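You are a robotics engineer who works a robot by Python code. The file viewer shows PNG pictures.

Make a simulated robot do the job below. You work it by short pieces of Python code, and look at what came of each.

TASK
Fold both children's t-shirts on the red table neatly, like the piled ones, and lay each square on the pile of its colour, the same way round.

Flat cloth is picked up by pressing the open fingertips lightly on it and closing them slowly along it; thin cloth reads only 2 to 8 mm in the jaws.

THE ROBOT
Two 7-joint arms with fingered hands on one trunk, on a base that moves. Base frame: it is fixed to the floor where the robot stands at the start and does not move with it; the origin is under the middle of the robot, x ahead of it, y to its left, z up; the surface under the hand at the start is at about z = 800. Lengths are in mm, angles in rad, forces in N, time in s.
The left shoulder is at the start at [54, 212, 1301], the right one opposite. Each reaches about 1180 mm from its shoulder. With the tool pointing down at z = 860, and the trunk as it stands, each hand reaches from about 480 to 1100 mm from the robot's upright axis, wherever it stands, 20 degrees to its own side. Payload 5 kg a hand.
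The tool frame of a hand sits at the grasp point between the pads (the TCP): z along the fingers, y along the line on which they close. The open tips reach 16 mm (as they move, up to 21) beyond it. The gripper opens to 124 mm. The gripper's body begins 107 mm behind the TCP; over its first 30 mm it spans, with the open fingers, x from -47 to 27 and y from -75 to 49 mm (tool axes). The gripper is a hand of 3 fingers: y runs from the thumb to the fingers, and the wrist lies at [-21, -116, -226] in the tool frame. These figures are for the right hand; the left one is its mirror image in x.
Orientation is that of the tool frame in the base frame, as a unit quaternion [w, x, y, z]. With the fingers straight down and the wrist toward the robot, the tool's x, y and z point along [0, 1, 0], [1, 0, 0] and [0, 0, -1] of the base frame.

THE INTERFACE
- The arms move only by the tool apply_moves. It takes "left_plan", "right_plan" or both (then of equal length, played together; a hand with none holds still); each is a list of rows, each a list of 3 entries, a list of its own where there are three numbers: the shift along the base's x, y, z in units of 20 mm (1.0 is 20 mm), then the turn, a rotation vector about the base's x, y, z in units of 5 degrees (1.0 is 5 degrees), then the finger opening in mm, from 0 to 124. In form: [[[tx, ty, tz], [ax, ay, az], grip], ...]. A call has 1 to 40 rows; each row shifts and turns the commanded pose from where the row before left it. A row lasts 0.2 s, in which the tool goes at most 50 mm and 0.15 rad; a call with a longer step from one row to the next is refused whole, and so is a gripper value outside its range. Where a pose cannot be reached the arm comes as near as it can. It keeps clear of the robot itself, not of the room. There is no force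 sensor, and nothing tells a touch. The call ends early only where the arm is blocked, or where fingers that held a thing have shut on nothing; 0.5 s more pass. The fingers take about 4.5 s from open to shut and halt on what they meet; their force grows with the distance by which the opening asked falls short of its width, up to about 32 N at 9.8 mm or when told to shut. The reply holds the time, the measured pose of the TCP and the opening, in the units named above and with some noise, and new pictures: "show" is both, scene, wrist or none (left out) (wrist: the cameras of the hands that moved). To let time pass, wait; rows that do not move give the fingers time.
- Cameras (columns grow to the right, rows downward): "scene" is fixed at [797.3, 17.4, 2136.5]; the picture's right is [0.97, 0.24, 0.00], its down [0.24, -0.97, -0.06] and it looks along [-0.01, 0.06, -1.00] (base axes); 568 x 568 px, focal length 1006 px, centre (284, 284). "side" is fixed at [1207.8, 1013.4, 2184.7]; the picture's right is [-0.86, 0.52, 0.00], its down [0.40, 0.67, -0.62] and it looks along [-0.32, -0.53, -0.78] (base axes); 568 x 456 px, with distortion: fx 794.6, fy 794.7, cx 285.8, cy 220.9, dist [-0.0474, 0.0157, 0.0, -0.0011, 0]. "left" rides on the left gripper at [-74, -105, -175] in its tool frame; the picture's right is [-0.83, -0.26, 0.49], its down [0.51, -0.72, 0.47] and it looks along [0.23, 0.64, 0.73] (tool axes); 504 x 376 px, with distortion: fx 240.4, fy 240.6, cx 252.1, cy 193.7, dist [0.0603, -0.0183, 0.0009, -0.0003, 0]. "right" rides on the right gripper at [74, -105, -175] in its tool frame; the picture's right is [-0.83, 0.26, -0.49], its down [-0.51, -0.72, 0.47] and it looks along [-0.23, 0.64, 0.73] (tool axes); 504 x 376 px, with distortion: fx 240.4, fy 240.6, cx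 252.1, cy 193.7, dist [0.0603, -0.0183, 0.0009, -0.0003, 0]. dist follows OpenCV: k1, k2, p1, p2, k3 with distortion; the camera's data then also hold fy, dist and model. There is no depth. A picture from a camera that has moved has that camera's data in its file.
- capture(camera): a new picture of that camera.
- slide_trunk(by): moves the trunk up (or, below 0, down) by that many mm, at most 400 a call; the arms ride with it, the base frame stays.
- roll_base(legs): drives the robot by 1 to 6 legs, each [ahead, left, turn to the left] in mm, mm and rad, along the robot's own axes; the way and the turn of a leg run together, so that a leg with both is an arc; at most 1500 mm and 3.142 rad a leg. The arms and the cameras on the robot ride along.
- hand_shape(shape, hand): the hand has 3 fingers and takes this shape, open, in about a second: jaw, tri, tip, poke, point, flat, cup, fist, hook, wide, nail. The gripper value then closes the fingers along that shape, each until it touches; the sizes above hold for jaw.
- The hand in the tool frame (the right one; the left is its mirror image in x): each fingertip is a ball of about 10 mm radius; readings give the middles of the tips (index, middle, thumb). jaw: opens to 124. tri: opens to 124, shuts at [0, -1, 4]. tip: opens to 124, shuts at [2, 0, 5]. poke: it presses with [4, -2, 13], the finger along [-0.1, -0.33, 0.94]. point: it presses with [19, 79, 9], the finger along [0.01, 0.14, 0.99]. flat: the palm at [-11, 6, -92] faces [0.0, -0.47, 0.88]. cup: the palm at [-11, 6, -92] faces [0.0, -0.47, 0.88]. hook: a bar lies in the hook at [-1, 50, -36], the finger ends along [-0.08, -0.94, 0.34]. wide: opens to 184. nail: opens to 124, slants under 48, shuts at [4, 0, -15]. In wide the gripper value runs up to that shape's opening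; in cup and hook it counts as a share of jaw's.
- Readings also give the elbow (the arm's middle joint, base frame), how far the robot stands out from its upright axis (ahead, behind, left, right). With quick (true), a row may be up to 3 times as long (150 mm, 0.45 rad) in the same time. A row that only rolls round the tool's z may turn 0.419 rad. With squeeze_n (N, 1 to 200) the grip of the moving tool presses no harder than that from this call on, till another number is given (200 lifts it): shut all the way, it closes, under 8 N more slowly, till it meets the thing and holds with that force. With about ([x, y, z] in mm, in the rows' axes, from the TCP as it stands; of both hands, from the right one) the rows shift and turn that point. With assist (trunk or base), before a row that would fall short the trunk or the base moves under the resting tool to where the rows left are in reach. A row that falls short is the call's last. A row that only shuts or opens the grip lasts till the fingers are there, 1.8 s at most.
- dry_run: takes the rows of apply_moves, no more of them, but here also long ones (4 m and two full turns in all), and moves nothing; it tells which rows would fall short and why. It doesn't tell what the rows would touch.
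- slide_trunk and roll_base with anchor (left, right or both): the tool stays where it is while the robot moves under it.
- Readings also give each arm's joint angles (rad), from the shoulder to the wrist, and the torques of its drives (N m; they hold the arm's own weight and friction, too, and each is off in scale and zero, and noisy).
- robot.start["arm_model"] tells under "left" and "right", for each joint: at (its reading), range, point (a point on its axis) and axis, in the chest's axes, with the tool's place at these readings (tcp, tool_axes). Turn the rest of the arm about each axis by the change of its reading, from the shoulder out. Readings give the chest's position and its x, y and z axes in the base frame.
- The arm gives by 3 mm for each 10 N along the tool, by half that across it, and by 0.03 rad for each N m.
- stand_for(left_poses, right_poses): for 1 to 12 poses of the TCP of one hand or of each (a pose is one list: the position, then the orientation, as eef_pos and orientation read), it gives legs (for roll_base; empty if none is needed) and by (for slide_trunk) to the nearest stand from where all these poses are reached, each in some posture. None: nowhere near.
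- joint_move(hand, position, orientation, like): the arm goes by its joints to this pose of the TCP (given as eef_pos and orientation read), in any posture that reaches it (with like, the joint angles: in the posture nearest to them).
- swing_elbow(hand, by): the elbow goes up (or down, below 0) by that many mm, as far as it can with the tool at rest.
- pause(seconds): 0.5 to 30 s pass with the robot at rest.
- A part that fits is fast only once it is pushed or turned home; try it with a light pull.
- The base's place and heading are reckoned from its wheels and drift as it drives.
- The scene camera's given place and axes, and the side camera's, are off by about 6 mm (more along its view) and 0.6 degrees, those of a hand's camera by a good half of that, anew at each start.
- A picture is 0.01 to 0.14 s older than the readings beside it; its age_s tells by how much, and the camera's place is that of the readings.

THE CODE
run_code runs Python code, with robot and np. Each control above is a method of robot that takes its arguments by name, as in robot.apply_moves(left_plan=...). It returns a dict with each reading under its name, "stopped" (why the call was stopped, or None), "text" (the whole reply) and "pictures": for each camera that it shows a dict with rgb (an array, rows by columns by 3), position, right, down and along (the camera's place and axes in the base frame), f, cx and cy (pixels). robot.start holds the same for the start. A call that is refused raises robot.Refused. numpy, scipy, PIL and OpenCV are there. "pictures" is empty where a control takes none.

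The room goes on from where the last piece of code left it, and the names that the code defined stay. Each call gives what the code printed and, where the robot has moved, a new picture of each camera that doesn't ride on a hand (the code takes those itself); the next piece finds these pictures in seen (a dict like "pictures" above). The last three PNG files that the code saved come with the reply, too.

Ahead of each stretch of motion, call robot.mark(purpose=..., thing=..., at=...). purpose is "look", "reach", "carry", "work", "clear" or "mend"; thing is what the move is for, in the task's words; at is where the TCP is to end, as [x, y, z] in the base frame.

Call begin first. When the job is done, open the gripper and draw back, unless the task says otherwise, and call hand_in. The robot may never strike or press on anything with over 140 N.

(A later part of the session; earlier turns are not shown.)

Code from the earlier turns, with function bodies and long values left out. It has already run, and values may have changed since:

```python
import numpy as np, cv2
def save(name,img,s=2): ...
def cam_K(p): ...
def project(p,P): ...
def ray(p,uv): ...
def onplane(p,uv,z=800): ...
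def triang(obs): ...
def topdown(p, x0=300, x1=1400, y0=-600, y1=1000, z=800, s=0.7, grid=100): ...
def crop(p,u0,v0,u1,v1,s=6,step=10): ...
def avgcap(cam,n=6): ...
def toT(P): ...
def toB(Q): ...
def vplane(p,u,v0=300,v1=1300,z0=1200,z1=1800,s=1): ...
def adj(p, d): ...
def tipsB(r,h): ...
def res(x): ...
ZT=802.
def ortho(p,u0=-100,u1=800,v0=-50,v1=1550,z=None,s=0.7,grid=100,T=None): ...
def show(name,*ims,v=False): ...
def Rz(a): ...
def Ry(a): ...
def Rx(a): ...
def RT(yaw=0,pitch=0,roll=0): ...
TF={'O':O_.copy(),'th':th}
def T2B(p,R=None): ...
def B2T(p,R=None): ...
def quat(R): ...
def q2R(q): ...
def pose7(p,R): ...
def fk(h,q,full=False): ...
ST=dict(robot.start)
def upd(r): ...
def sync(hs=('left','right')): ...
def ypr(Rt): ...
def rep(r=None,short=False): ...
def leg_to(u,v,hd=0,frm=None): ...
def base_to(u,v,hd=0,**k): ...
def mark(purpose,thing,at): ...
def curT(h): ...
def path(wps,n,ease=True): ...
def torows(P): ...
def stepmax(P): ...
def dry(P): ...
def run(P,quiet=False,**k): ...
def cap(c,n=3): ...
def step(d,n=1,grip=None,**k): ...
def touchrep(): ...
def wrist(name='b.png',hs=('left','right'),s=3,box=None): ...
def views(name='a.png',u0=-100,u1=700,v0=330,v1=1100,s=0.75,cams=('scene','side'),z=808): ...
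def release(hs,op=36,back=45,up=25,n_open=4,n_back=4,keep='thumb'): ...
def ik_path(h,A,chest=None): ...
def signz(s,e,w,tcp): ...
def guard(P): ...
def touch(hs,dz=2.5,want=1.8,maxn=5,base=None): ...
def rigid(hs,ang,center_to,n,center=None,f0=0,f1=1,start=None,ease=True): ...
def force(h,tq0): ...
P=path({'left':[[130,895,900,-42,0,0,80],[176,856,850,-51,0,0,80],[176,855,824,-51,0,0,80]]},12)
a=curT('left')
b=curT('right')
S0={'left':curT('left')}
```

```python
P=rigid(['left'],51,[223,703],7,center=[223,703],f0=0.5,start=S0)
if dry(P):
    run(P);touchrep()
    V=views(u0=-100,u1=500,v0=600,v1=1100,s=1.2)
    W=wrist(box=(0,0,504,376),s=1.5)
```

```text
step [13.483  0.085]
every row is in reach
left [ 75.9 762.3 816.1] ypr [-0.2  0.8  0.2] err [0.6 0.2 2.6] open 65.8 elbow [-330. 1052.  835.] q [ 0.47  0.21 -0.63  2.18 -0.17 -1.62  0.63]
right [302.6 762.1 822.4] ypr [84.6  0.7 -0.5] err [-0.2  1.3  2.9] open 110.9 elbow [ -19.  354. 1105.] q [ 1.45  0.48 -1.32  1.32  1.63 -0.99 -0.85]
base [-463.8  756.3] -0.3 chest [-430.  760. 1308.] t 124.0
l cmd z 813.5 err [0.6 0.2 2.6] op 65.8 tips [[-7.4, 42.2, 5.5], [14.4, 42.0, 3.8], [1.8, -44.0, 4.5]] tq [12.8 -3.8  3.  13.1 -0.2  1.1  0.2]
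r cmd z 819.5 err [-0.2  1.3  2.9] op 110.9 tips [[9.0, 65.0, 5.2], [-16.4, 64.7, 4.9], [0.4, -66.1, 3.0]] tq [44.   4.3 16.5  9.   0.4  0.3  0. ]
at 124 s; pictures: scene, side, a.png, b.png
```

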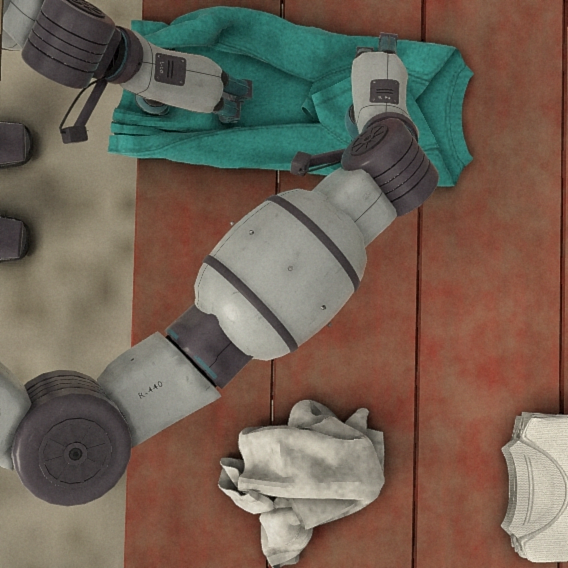

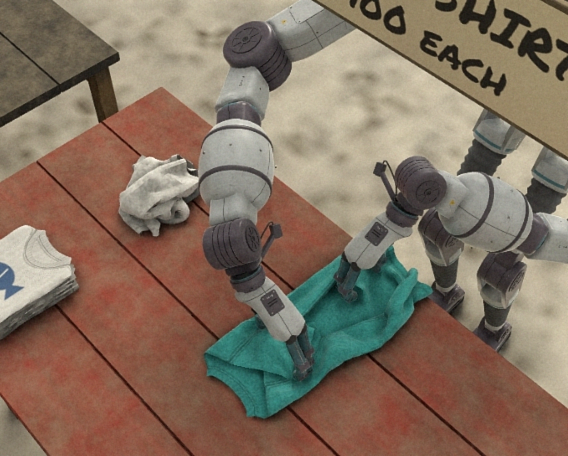

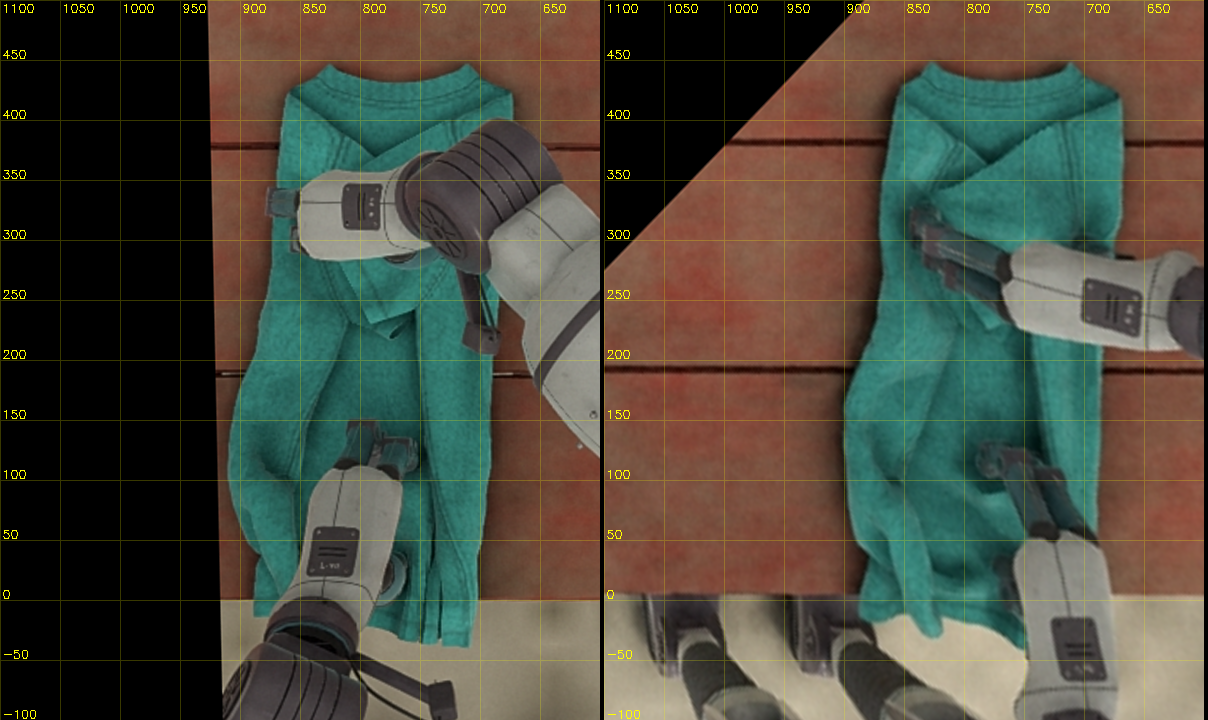

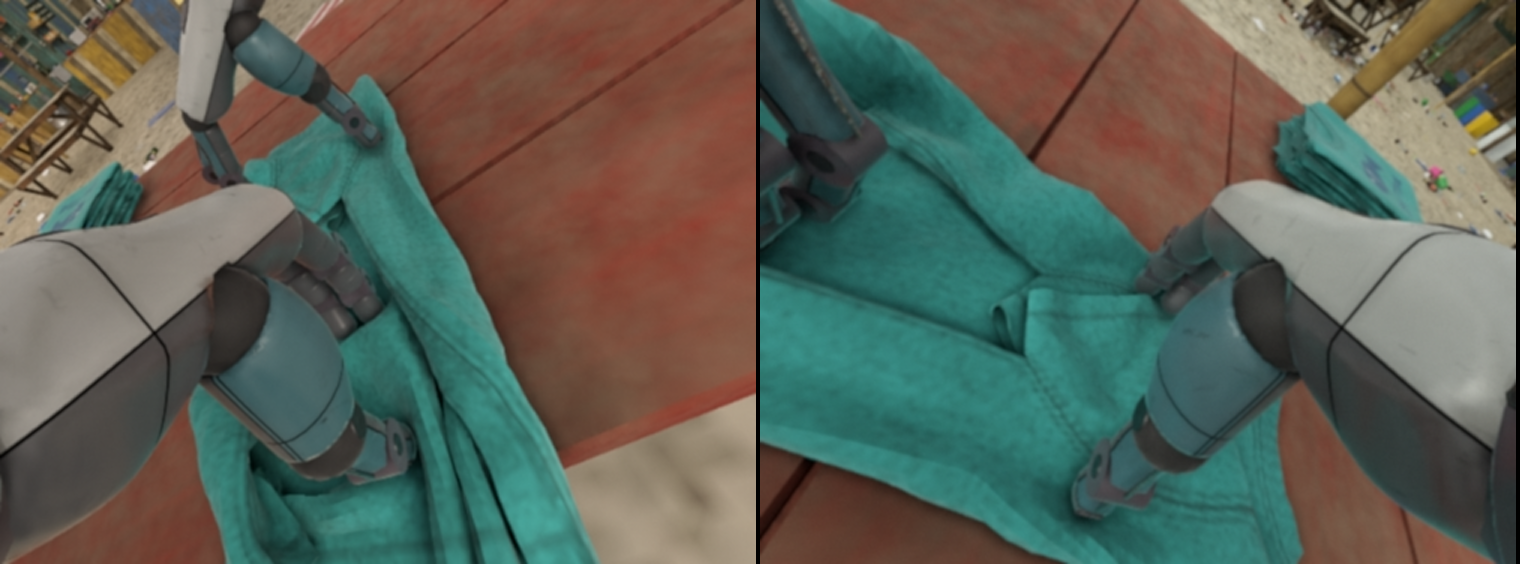

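```python
mark('clear','teal t-shirt',[380,640,900])
P=path({'left':[[76,763,850,0,1,0,80],[110,850,905,-15,0,0,60],[200,990,910,-35,0,0,44]],
        'right':[[303,760,856,84,0,0,110],[330,690,900,65,0,0,70],[360,610,905,45,0,0,44]]},13)
if guard(P) and dry(P):
    run(P)
    V=views(u0=-100,u1=500,v0=600,v1=1000,s=1.5)
    W=wrist(box=(0,0,504,376),s=1.5)
```

```text
guard left top under sign 1204 elbow end [-245. 1221.  927.] min elbow z 835 ik err 0
 guard right top under sign 1209 elbow end [ -62.  250. 1163.] min elbow z 1108 ik err 0
step [35.601  0.114]
every row is in reach
left [200.4 990.8 910.5] ypr [-34.9  -0.    0. ] err [0.4 0.8 0.5] open 42.9 elbow [-243. 1232.  933.] q [ 0.7   0.59 -0.21  1.99  0.83 -1.47 -0.12]
right [358.7 611.3 905.2] ypr [45.1  0.4 -0.1] err [-1.3  1.3  0.2] open 43.0 elbow [ -63.  249. 1162.] q [ 1.54  0.74 -1.32  1.5   1.33 -0.87 -0.09]
base [-463.8  756.3] -0.3 chest [-429.  760. 1308.] t 127.6
at 128 s; pictures: scene, side, a.png, b.png
```

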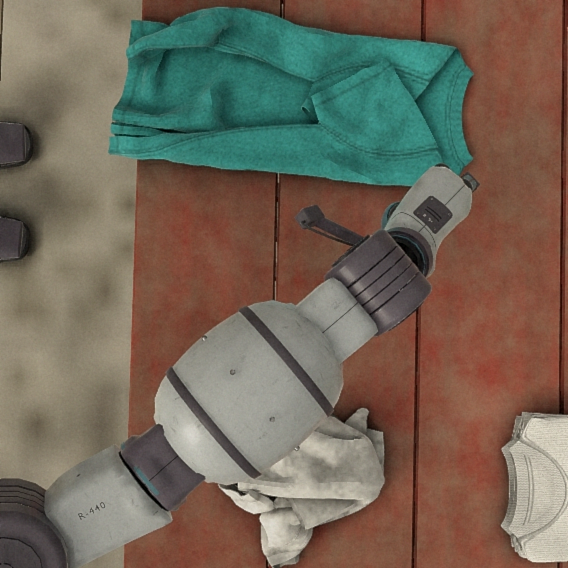

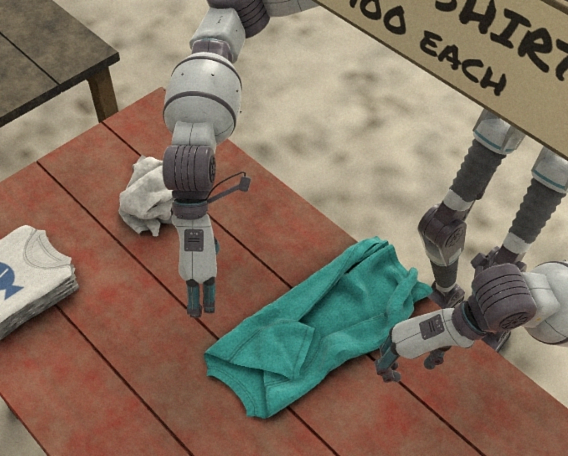

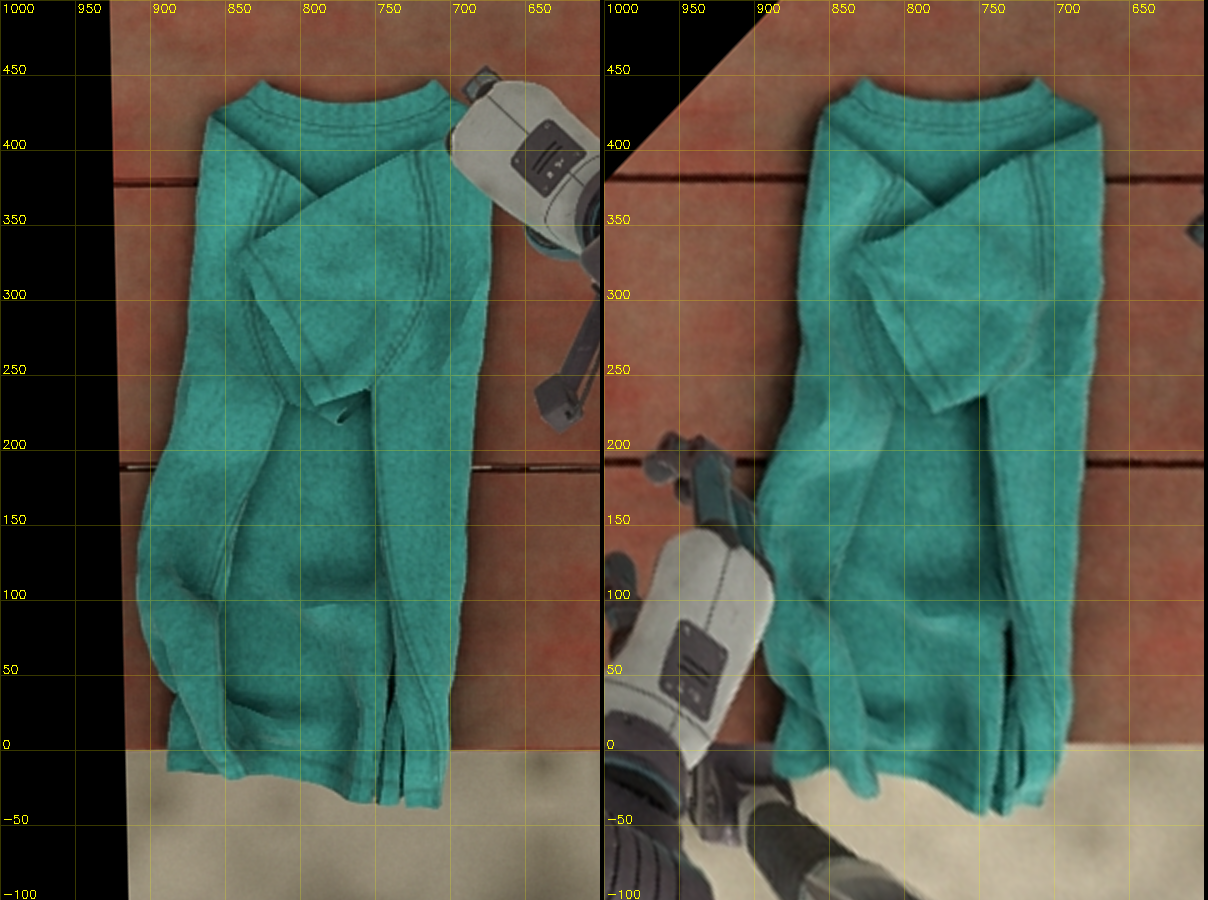

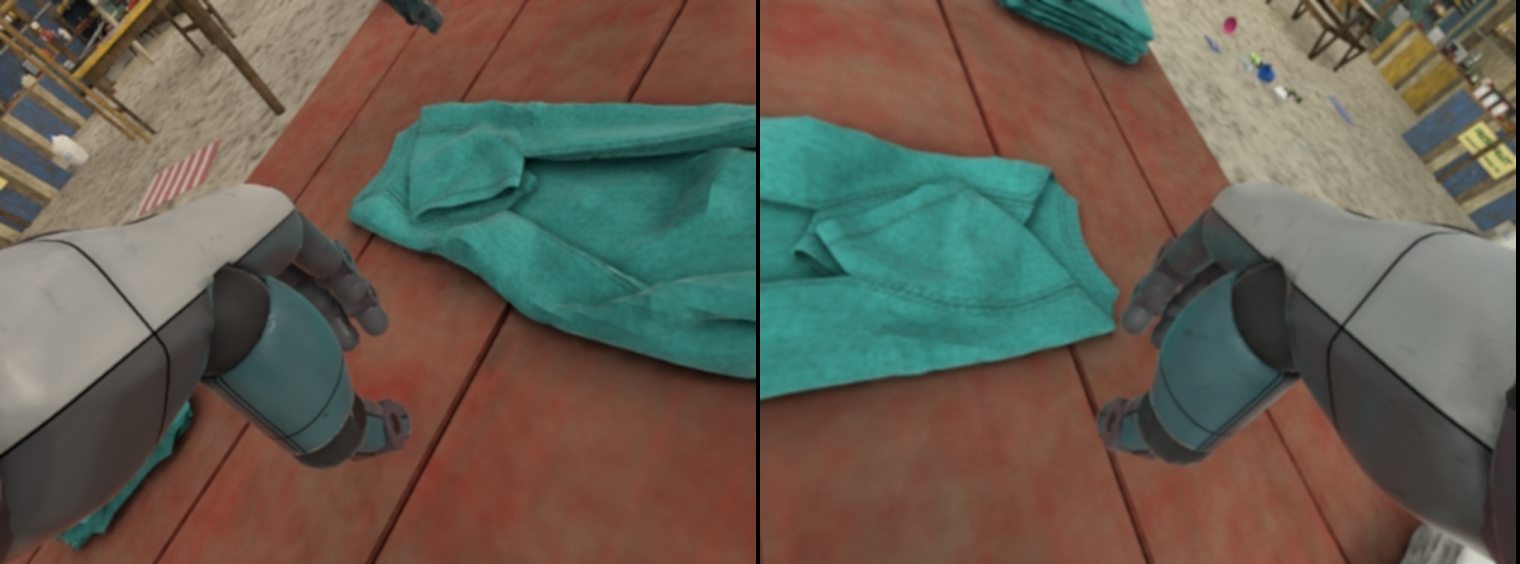

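```python
mark('mend','teal t-shirt: flaps at the hem',[10,715,830])
base_to(-590,785,0)
P=path({'right':[[120,640,905,35,0,0,40],[5,660,885,20,10,0,36]],'left':[[40,985,900,-28,5,0,40],[5,935,885,-20,10,0,36]]},10)
if guard(P) and dry(P):
    run(P)
    W=wrist(box=(0,0,504,376),s=1.5)
    show('a.png',crop(W['right'],0,100,280,376,4))
    show('c.png',crop(W['left'],224,100,504,376,4))
```

```text
left [  75.8 1020.8  910.3] ypr [-34.6   0.1   0.1] err [0. 0. 0.] open 42.9 elbow [-370. 1260.  933.] q [ 0.7   0.59 -0.21  1.99  0.83 -1.47 -0.12]
right [235.6 642.2 904.2] ypr [45.3  0.4 -0.1] err [0. 0. 0.] open 43.5 elbow [-185.  279. 1162.] q [ 1.54  0.74 -1.32  1.49  1.33 -0.87 -0.09]
base [-585.1  786.8] 0.1 chest [-553.  788. 1308.] t 129.5
 guard right top under sign 1229 elbow end [-317.  187. 1123.] min elbow z 1123 ik err 0
 guard left top under sign 1212 elbow end [-467. 1197.  869.] min elbow z 869 ik err 0
step [31.202  0.09 ]
every row is in reach
left [  4.  935.4 885.7] ypr [-19.9  10.1   0.1] err [-1.   0.4  0.7] open 37.4 elbow [-467. 1200.  870.] q [ 0.44  0.45 -0.25  2.27  0.38 -1.35  0.19]
right [  4.2 660.8 886. ] ypr [19.9 10.   0.1] err [-0.8  0.8  1. ] open 37.4 elbow [-319.  188. 1120.] q [ 1.21  1.02 -1.29  2.27  0.37 -1.05  1.06]
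base [-585.2  786.9] 0.1 chest [-554.  788. 1308.] t 132.0
at 132 s; pictures: scene, side, b.png, a.png, c.png
```

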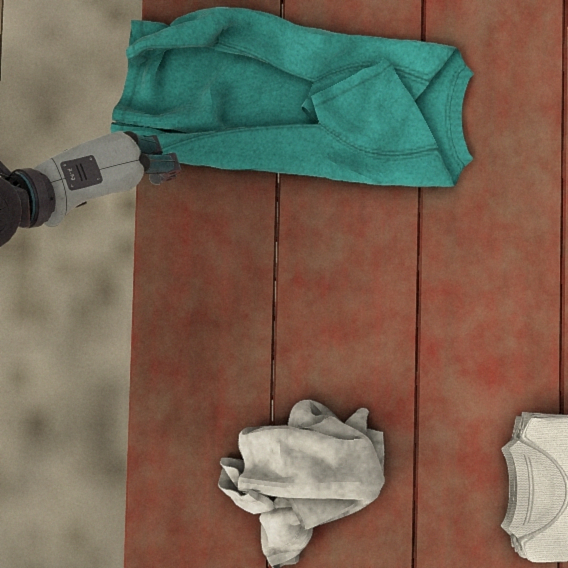

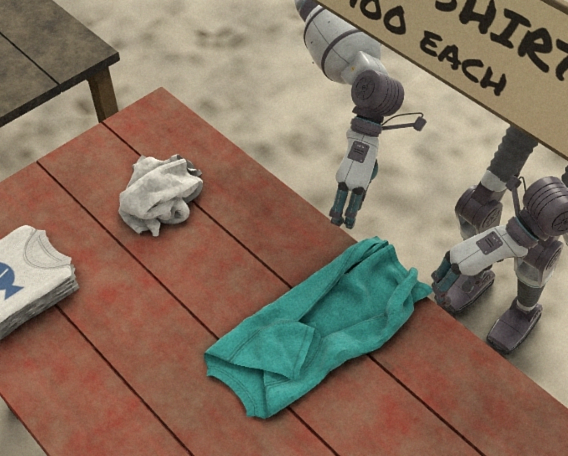

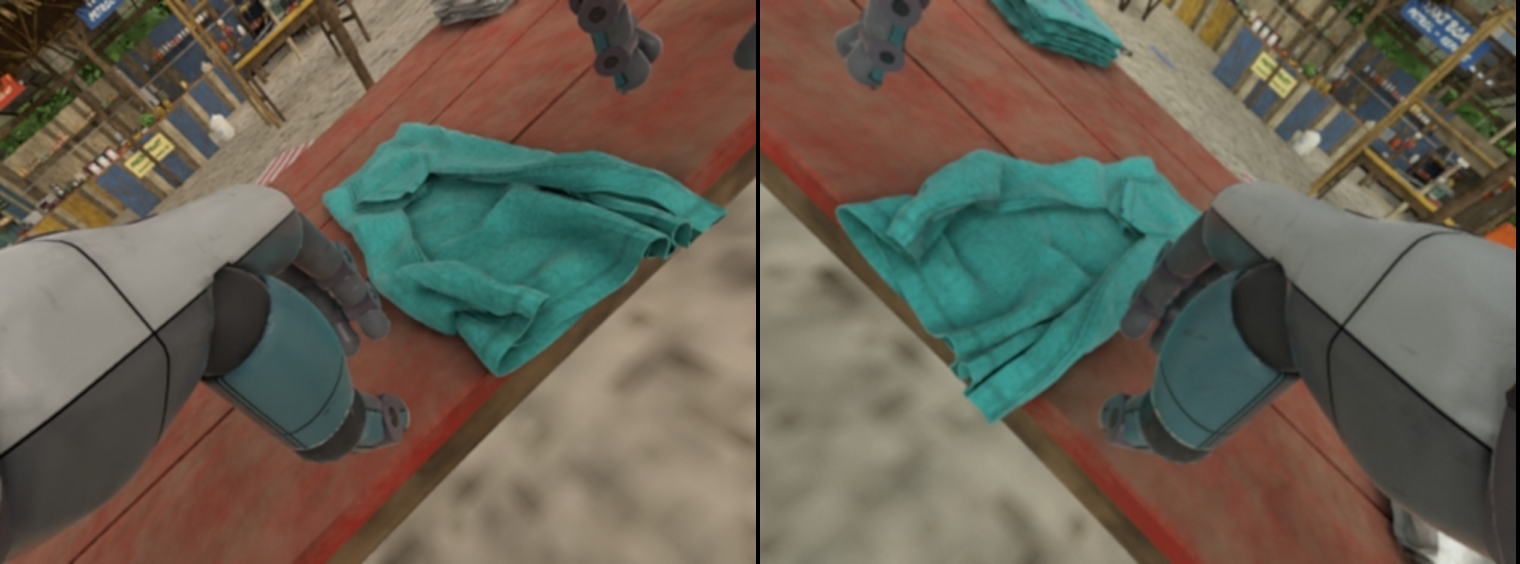

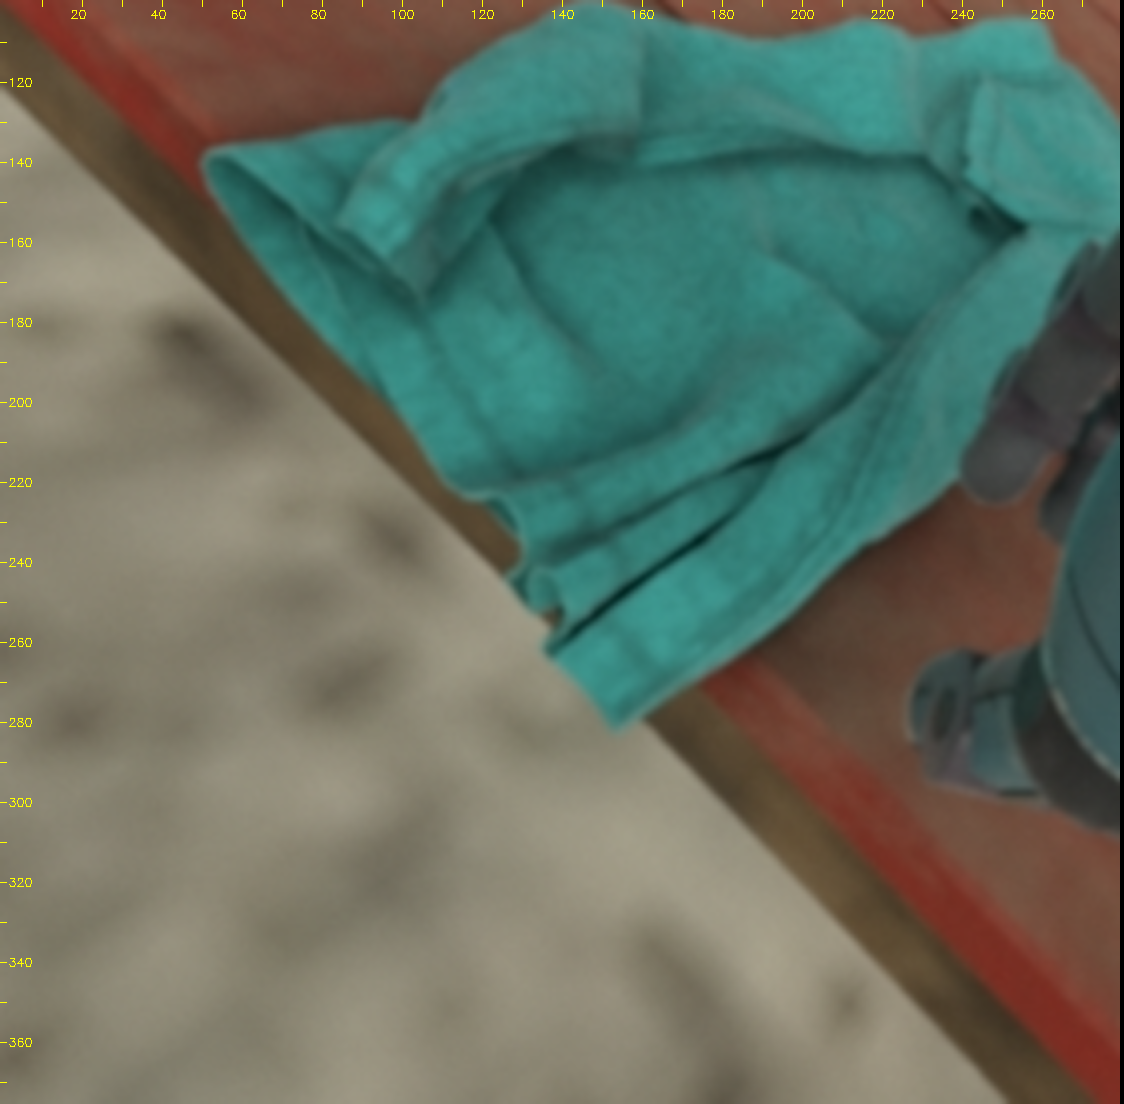

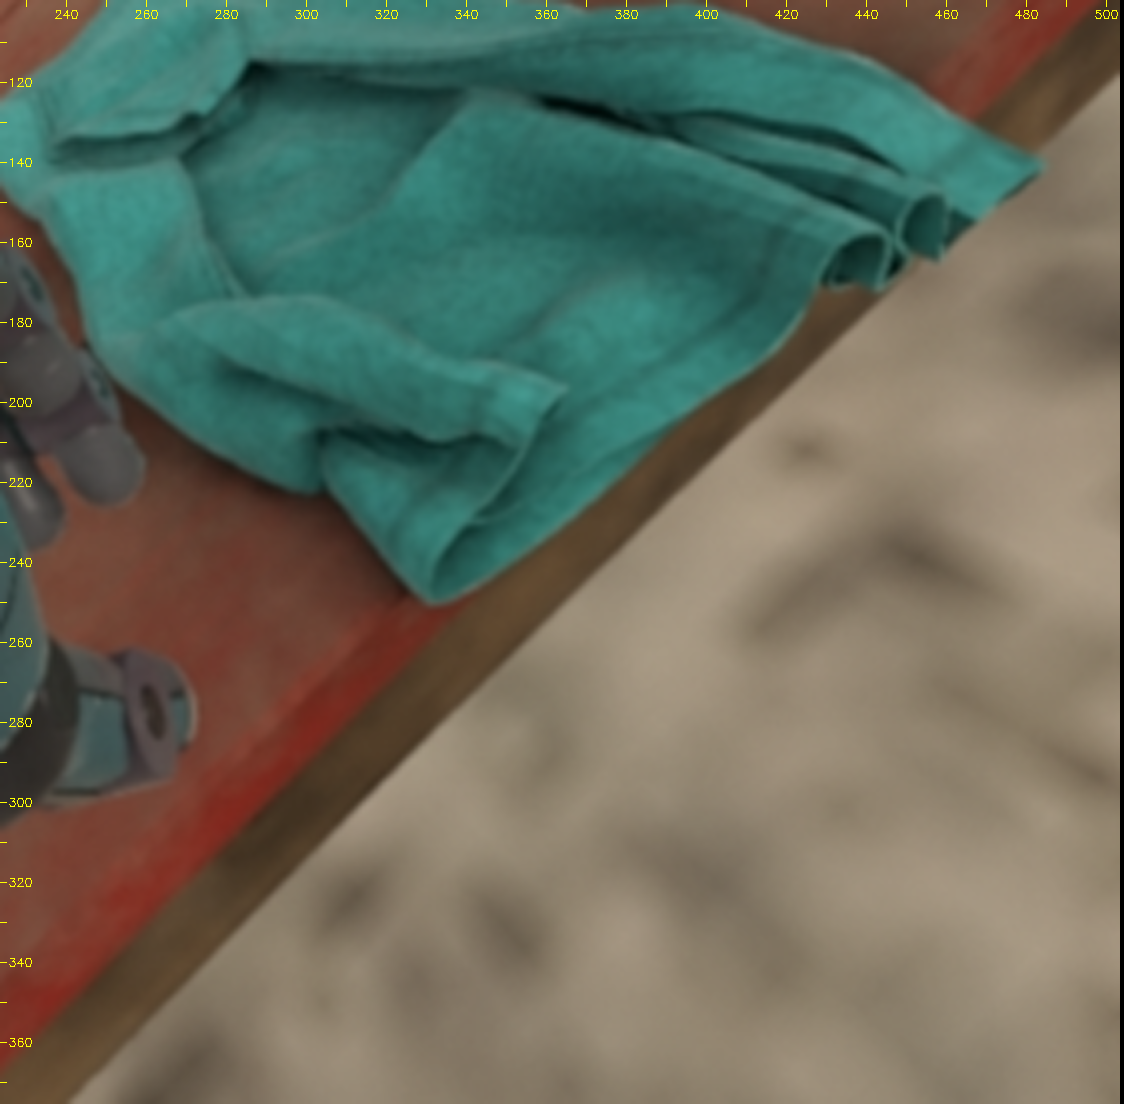

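```python
V={c:cap(c) for c in ('scene','side')}
def tri(**o):
    src={'left':W.get('left'),'right':W.get('right'),'scene':V.get('scene'),'side':V.get('side')}
    X,r=triang([(src[c],uv) for c,uv in o.items()]); return np.round(B2T(X),1),np.round(r,1)
print('R seam',tri(left=(483.5,141),right=(153,281.5)))
print('pipe2 top',tri(left=(455,147.5),right=(135,242)))
print('L ridge in',tri(left=(365,196),right=(99,166)))
print('L ridge in2',tri(left=(365,196),right=(104,173)))
print('L ridge out',tri(left=(354,211),right=(84,156)))
print('L fold',tri(left=(332,250),right=(50.5,138)))
show('a.png',ortho(W['left'],-80,200,650,950,z=ZT,s=2,grid=50),ortho(W['right'],-80,200,650,950,z=ZT,s=2,grid=50))
show('b.png',crop(V['scene'],95,0,250,180,5),crop(V['side'],350,225,450,335,7))
```

```text
R seam (array([-35.6, 703.7, 798.5]), array([0.7, 0.7]))
pipe2 top (array([-34.1, 739.4, 824.2]), array([0.5, 0.5]))
L ridge in (array([ -7.6, 822.8, 828.3]), array([0.2, 0.2]))
L ridge in2 (array([ -2.8, 819.3, 819.5]), array([0.7, 0.7]))
L ridge out (array([ -9. , 841. , 825.2]), array([0.2, 0.2]))
L fold (array([-11.9, 883.2, 809.8]), array([1.2, 1.2]))
at 132 s; pictures: a.png, b.png
```

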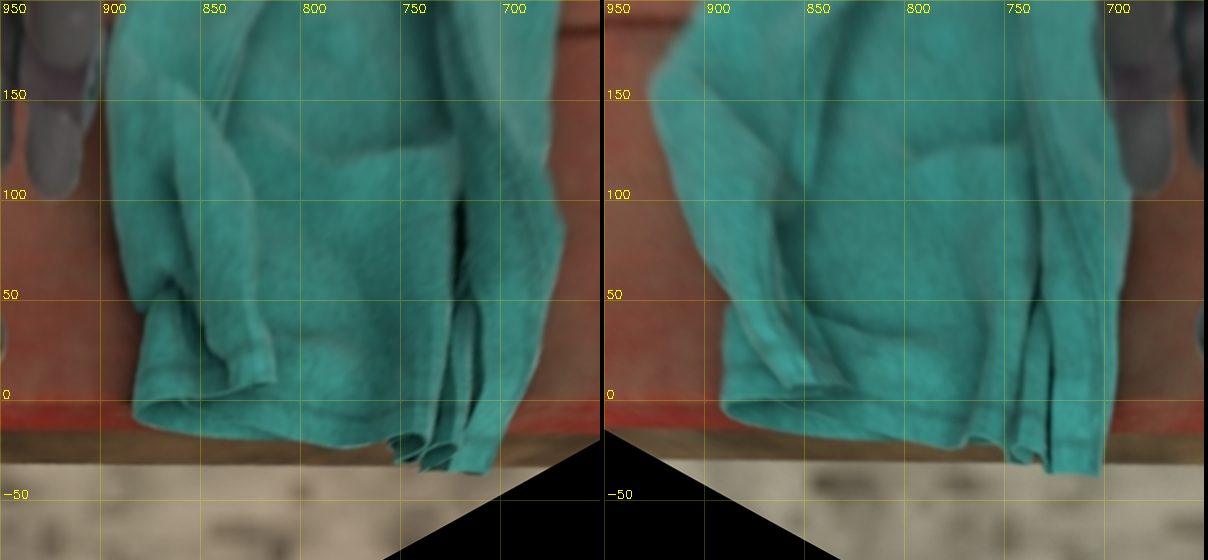

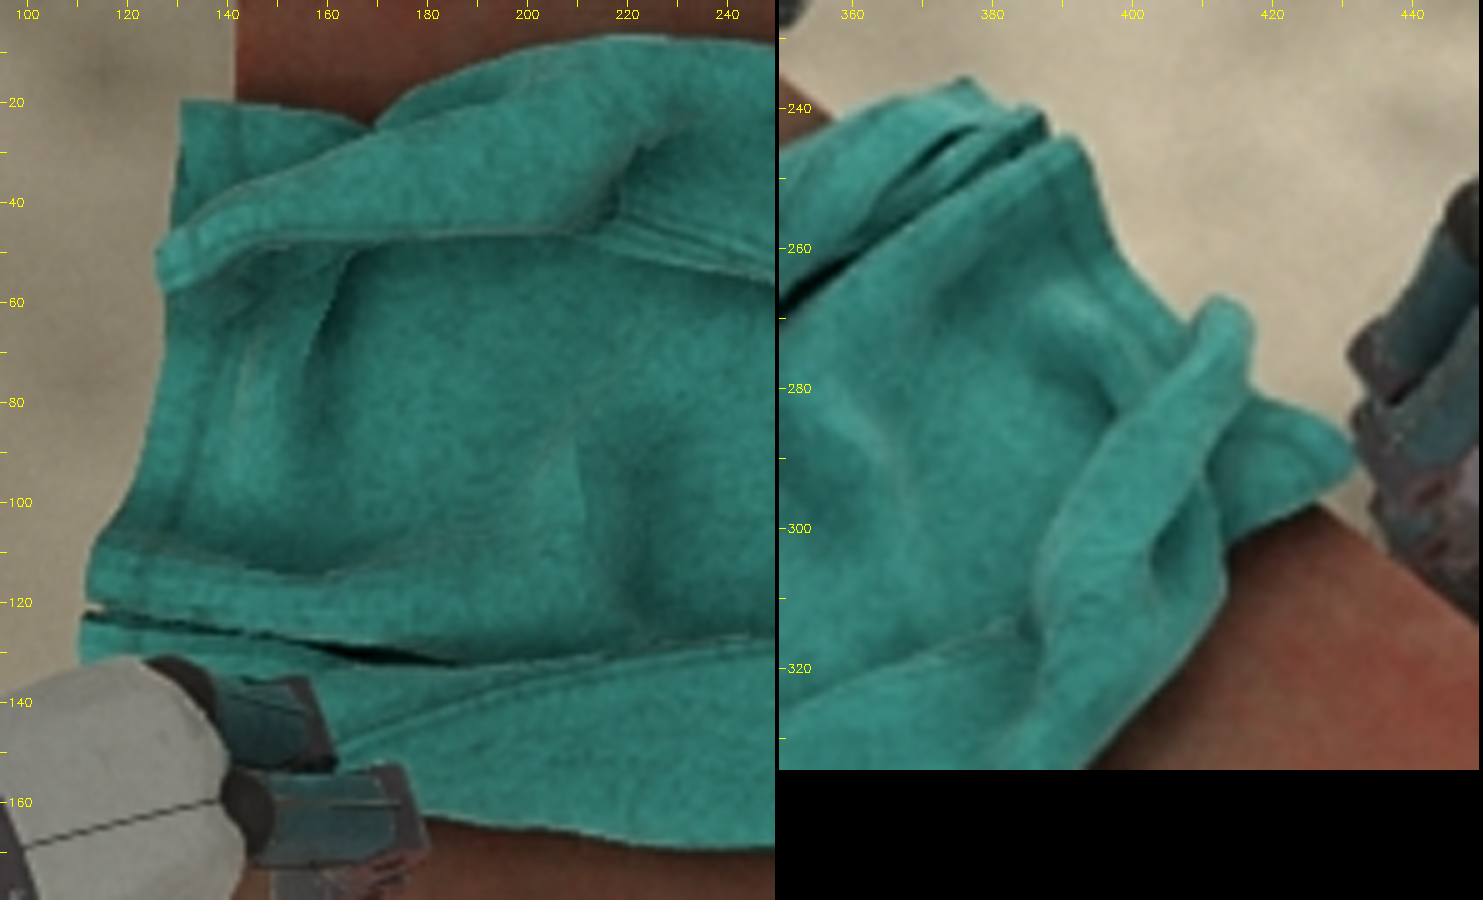

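```python
P=path({'right':[[-50,660,850,40,38,0,36],[-58,677,806,50,55,0,36],[-26,715,805,50,55,0,36]],
        'left':[[20,860,875,-38,4,0,20],[30,806,845,-48,0,0,12],[30,804,814,-48,0,0,12]]},15)
if guard(P) and dry(P):
    run(P);touchrep()
    W=wrist(box=(0,0,504,376),s=1.5)
```

```text
guard right top under sign 1110 elbow end [-591.  371.  871.] min elbow z 871 ik err 0
 guard left top under sign 1171 elbow end [-361. 1154.  881.] min elbow z 871 ik err 0
step [21.271  0.116]
every row is in reach
left [ 29.6 804.4 816.8] ypr [-47.9   0.1   0.1] err [-0.4  0.4  2.8] open 11.7 elbow [-361. 1155.  881.] q [ 0.69  0.37 -0.54  1.96  0.62 -1.37 -0.13]
right [-27.  715.3 805.5] ypr [49.8 55.1 -0.2] err [-1.   0.3  0.5] open 37.4 elbow [-582.  347.  882.] q [ 0.18  0.52 -0.29  1.91 -1.02  0.46  1.45]
base [-585.2  786.9] 0.1 chest [-554.  788. 1308.] t 135.9
l cmd z 814.0 err [-0.4  0.4  2.8] op 11.7 tips [[-8.3, 15.0, 4.6], [15.3, 15.5, 5.1], [0.3, -16.6, 2.9]] tq [18.3  5.   8.2 12.   0.4  0.9  0. ]
r cmd z 805.0 err [-1.   0.3  0.5] op 37.4 tips [[8.9, 28.0, 4.7], [-15.3, 28.2, 4.6], [0.0, -29.4, 3.3]] tq [11.6 16.2  8.5 22.6  0.9  0.1  0.1]
at 136 s; pictures: scene, side, b.png
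```

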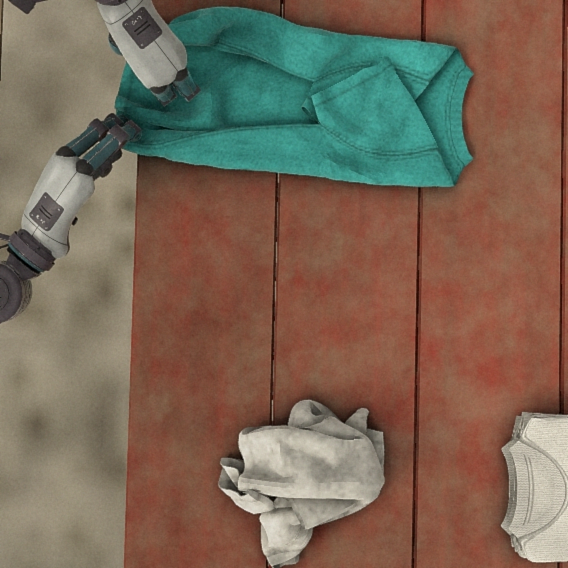

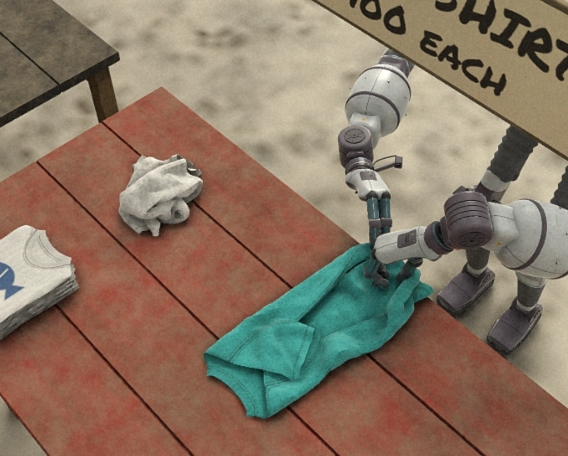

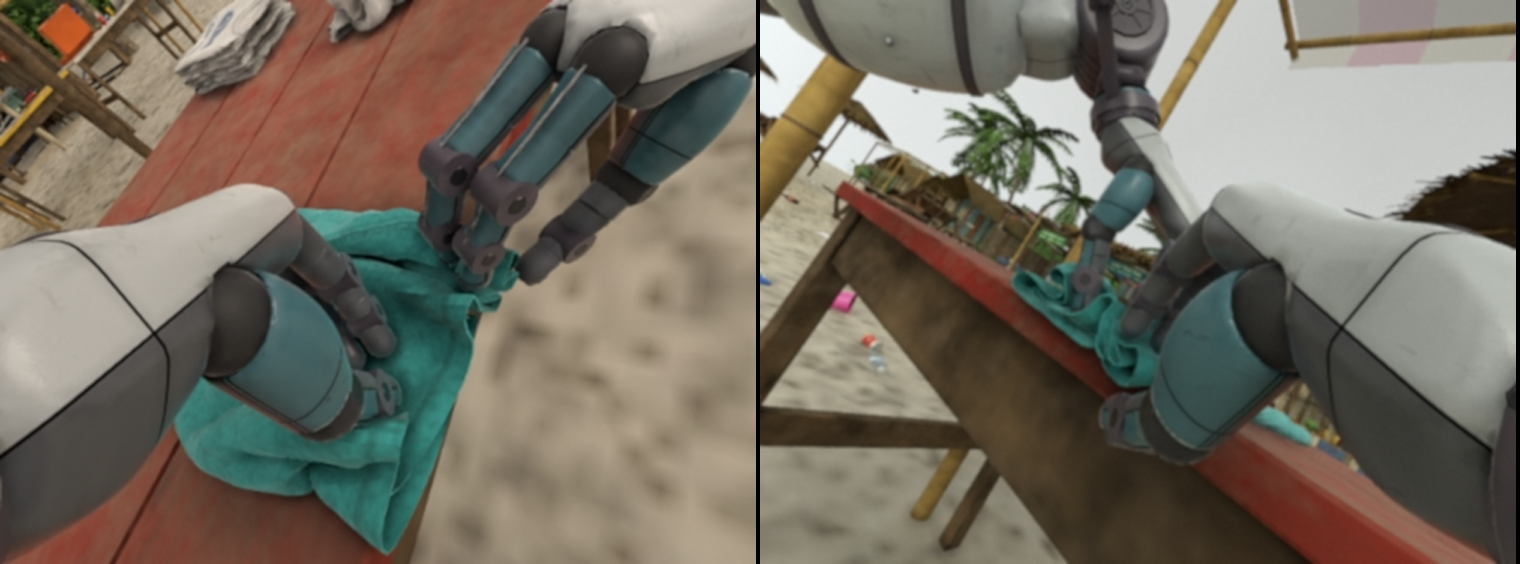

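```python
step({'right':(0,-4,2)},n=6,grip=0);touchrep()
P=path({'right':[[-24,690,818,55,52,0,0],[-20,645,822,70,47,0,0]]},6)
if dry(P):
    run(P)
    V=views(u0=-100,u1=500,v0=550,v1=1000,s=1.3)
    W=wrist(box=(0,0,504,376),s=1.5)
```

```text
l cmd z 814.0 err [-0.9  0.2  3.1] op 12.8 tips [[-8.3, 15.0, 4.6], [15.3, 15.5, 5.1], [0.1, -17.7, 4.4]] tq [18.2  5.3  9.3 11.4  0.   1.  -0.1]
r cmd z 807.0 err [-0.8  0.1  1.1] op 6.2 tips [[2.5, 11.2, 4.3], [-15.9, 9.6, 3.3], [-3.0, -6.6, 0.8]] tq [11.9 15.9  8.6 22.4  0.8 -0.   0.1]
step [17.198  0.084]
every row is in reach
left [ 29.3 804.3 815.3] ypr [-48.1   0.2   0. ] err [-0.7  0.3  1.3] open 12.0 elbow [-362. 1155.  881.] q [ 0.69  0.37 -0.54  1.96  0.62 -1.37 -0.13]
right [-20.6 645.1 822.8] ypr [70.  46.9  0. ] err [-0.6  0.1  0.8] open 0.0 elbow [-496.  257.  945.] q [ 0.38  0.76 -0.35  1.79 -0.95  0.82  1.59]
base [-585.2  786.9] 0.1 chest [-554.  788. 1308.] t 140.2
at 141 s; pictures: scene, side, a.png, b.png
```

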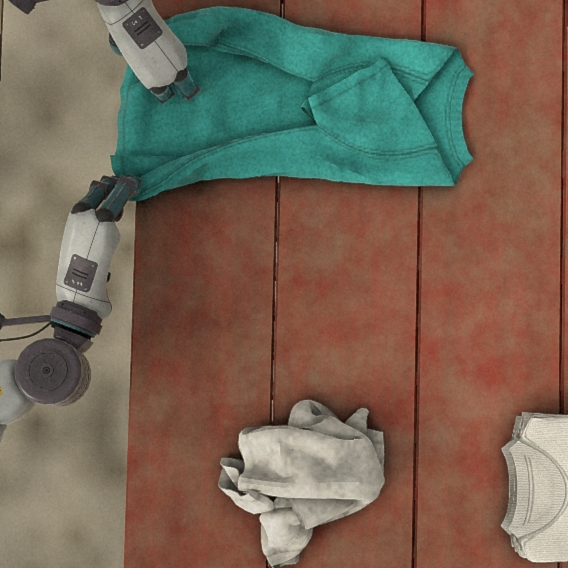

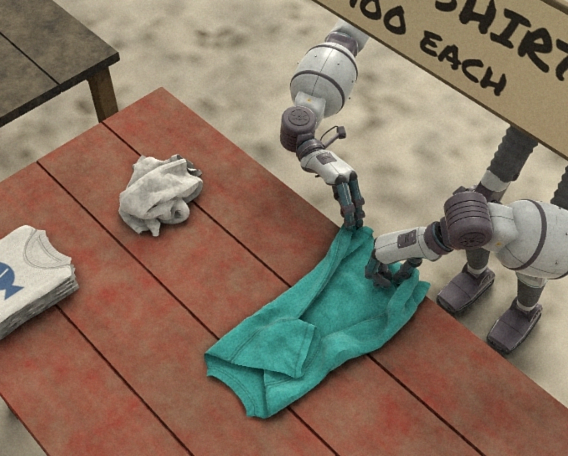

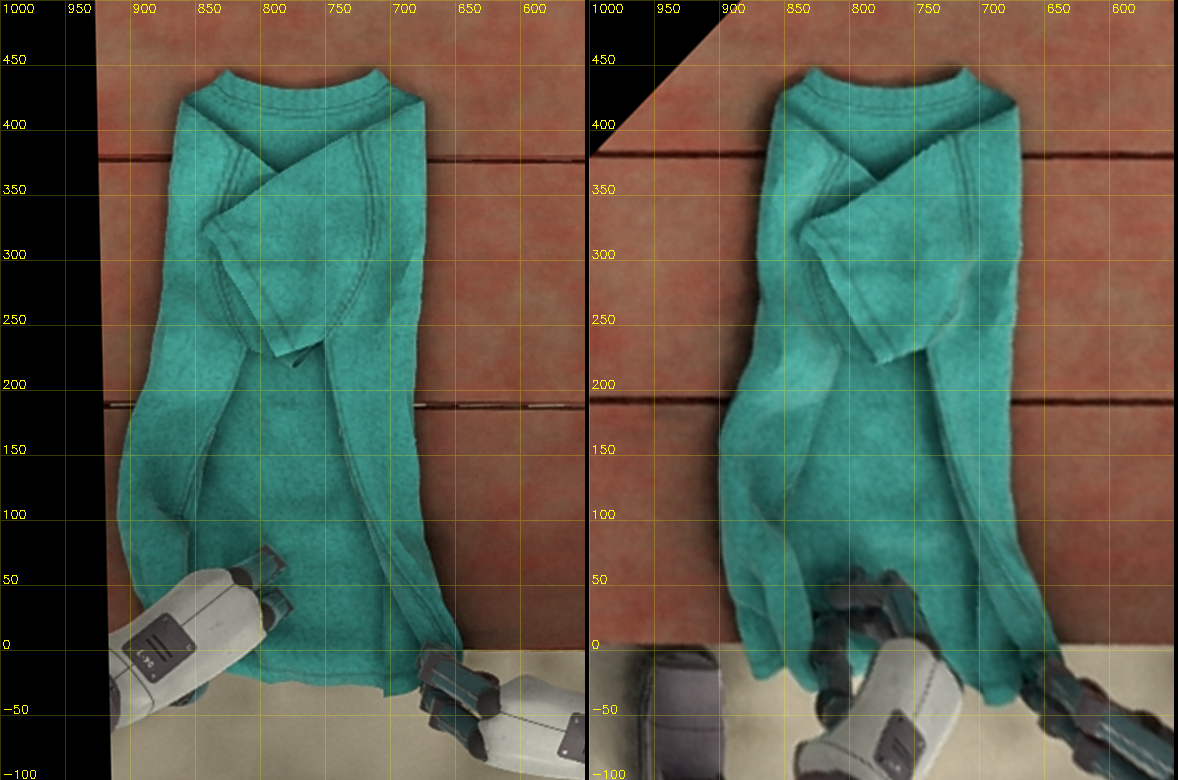

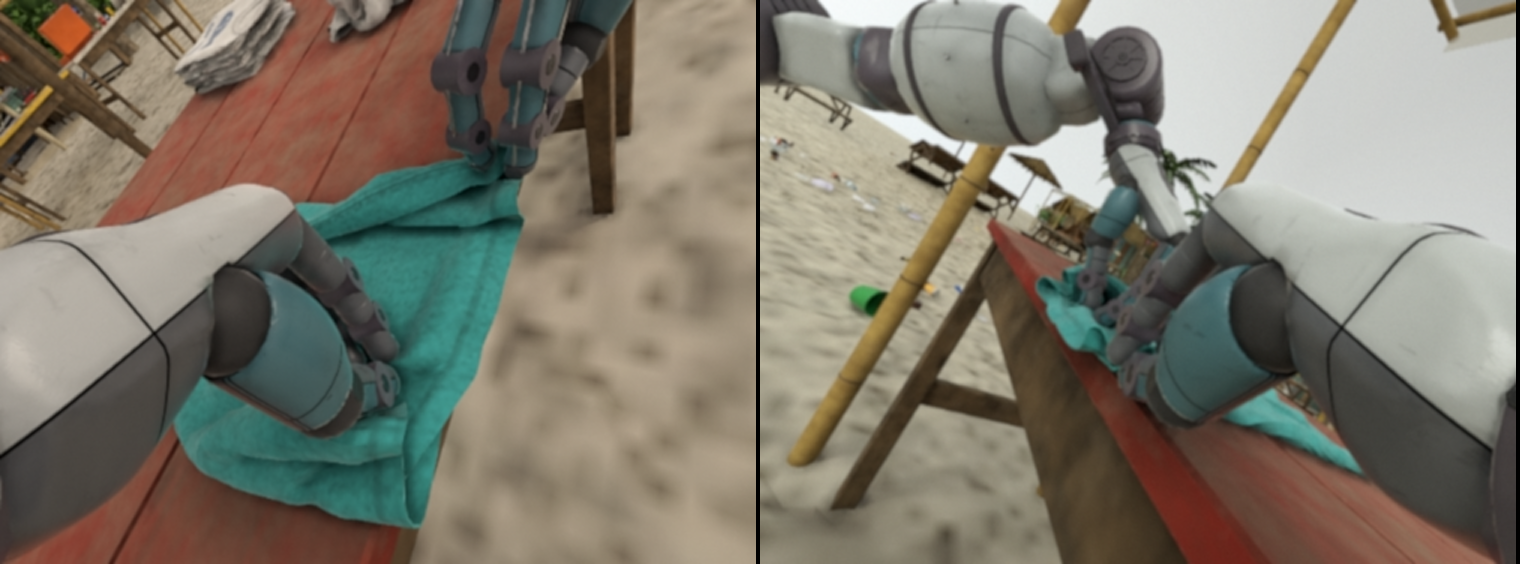

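```python
a=curT('left');b=curT('right')
P={'left':np.array([a+np.array([0,0,-1.5,0,0,0,0])]*4),'right':np.array([b+np.array([6,-25,3,5,0,0,0])*f for f in (0,0.35,0.7,1)])}
run(P);touchrep()
V=views(u0=-100,u1=500,v0=550,v1=1000,s=1.3)
W=wrist(hs=('left',),box=(200,50,450,376),s=3)
```

```text
left [ 28.9 803.5 816.4] ypr [-48.1   0.3  -0.2] err [-1.1 -0.5  3.9] open 7.4 elbow [-362. 1154.  881.] q [ 0.69  0.37 -0.54  1.96  0.62 -1.37 -0.13]
right [-15.1 621.7 825.7] ypr [75.2 47.3 -0.1] err [-1.1  1.7  0.7] open 0.0 elbow [-478.  252.  951.] q [ 0.44  0.77 -0.35  1.71 -0.9   0.96  1.55]
base [-585.2  786.9] 0.1 chest [-554.  788. 1308.] t 141.9
l cmd z 812.5 err [-1.1 -0.5  3.9] op 7.4 tips [[-8.6, 9.5, 4.4], [15.0, 11.9, 4.5], [-0.4, -12.8, 3.0]] tq [17.7  7.  10.3 10.7 -0.4  0.2 -0.1]
r cmd z 825.0 err [-1.1  1.7  0.7] op 0.0 tips [[9.8, 5.7, 4.1], [-15.9, 9.0, 3.2], [-1.5, -4.2, 0.6]] tq [20.4 29.8 16.1 15.8  1.2  0.   0.1]
at 142 s; pictures: scene, side, a.png, b.png
```

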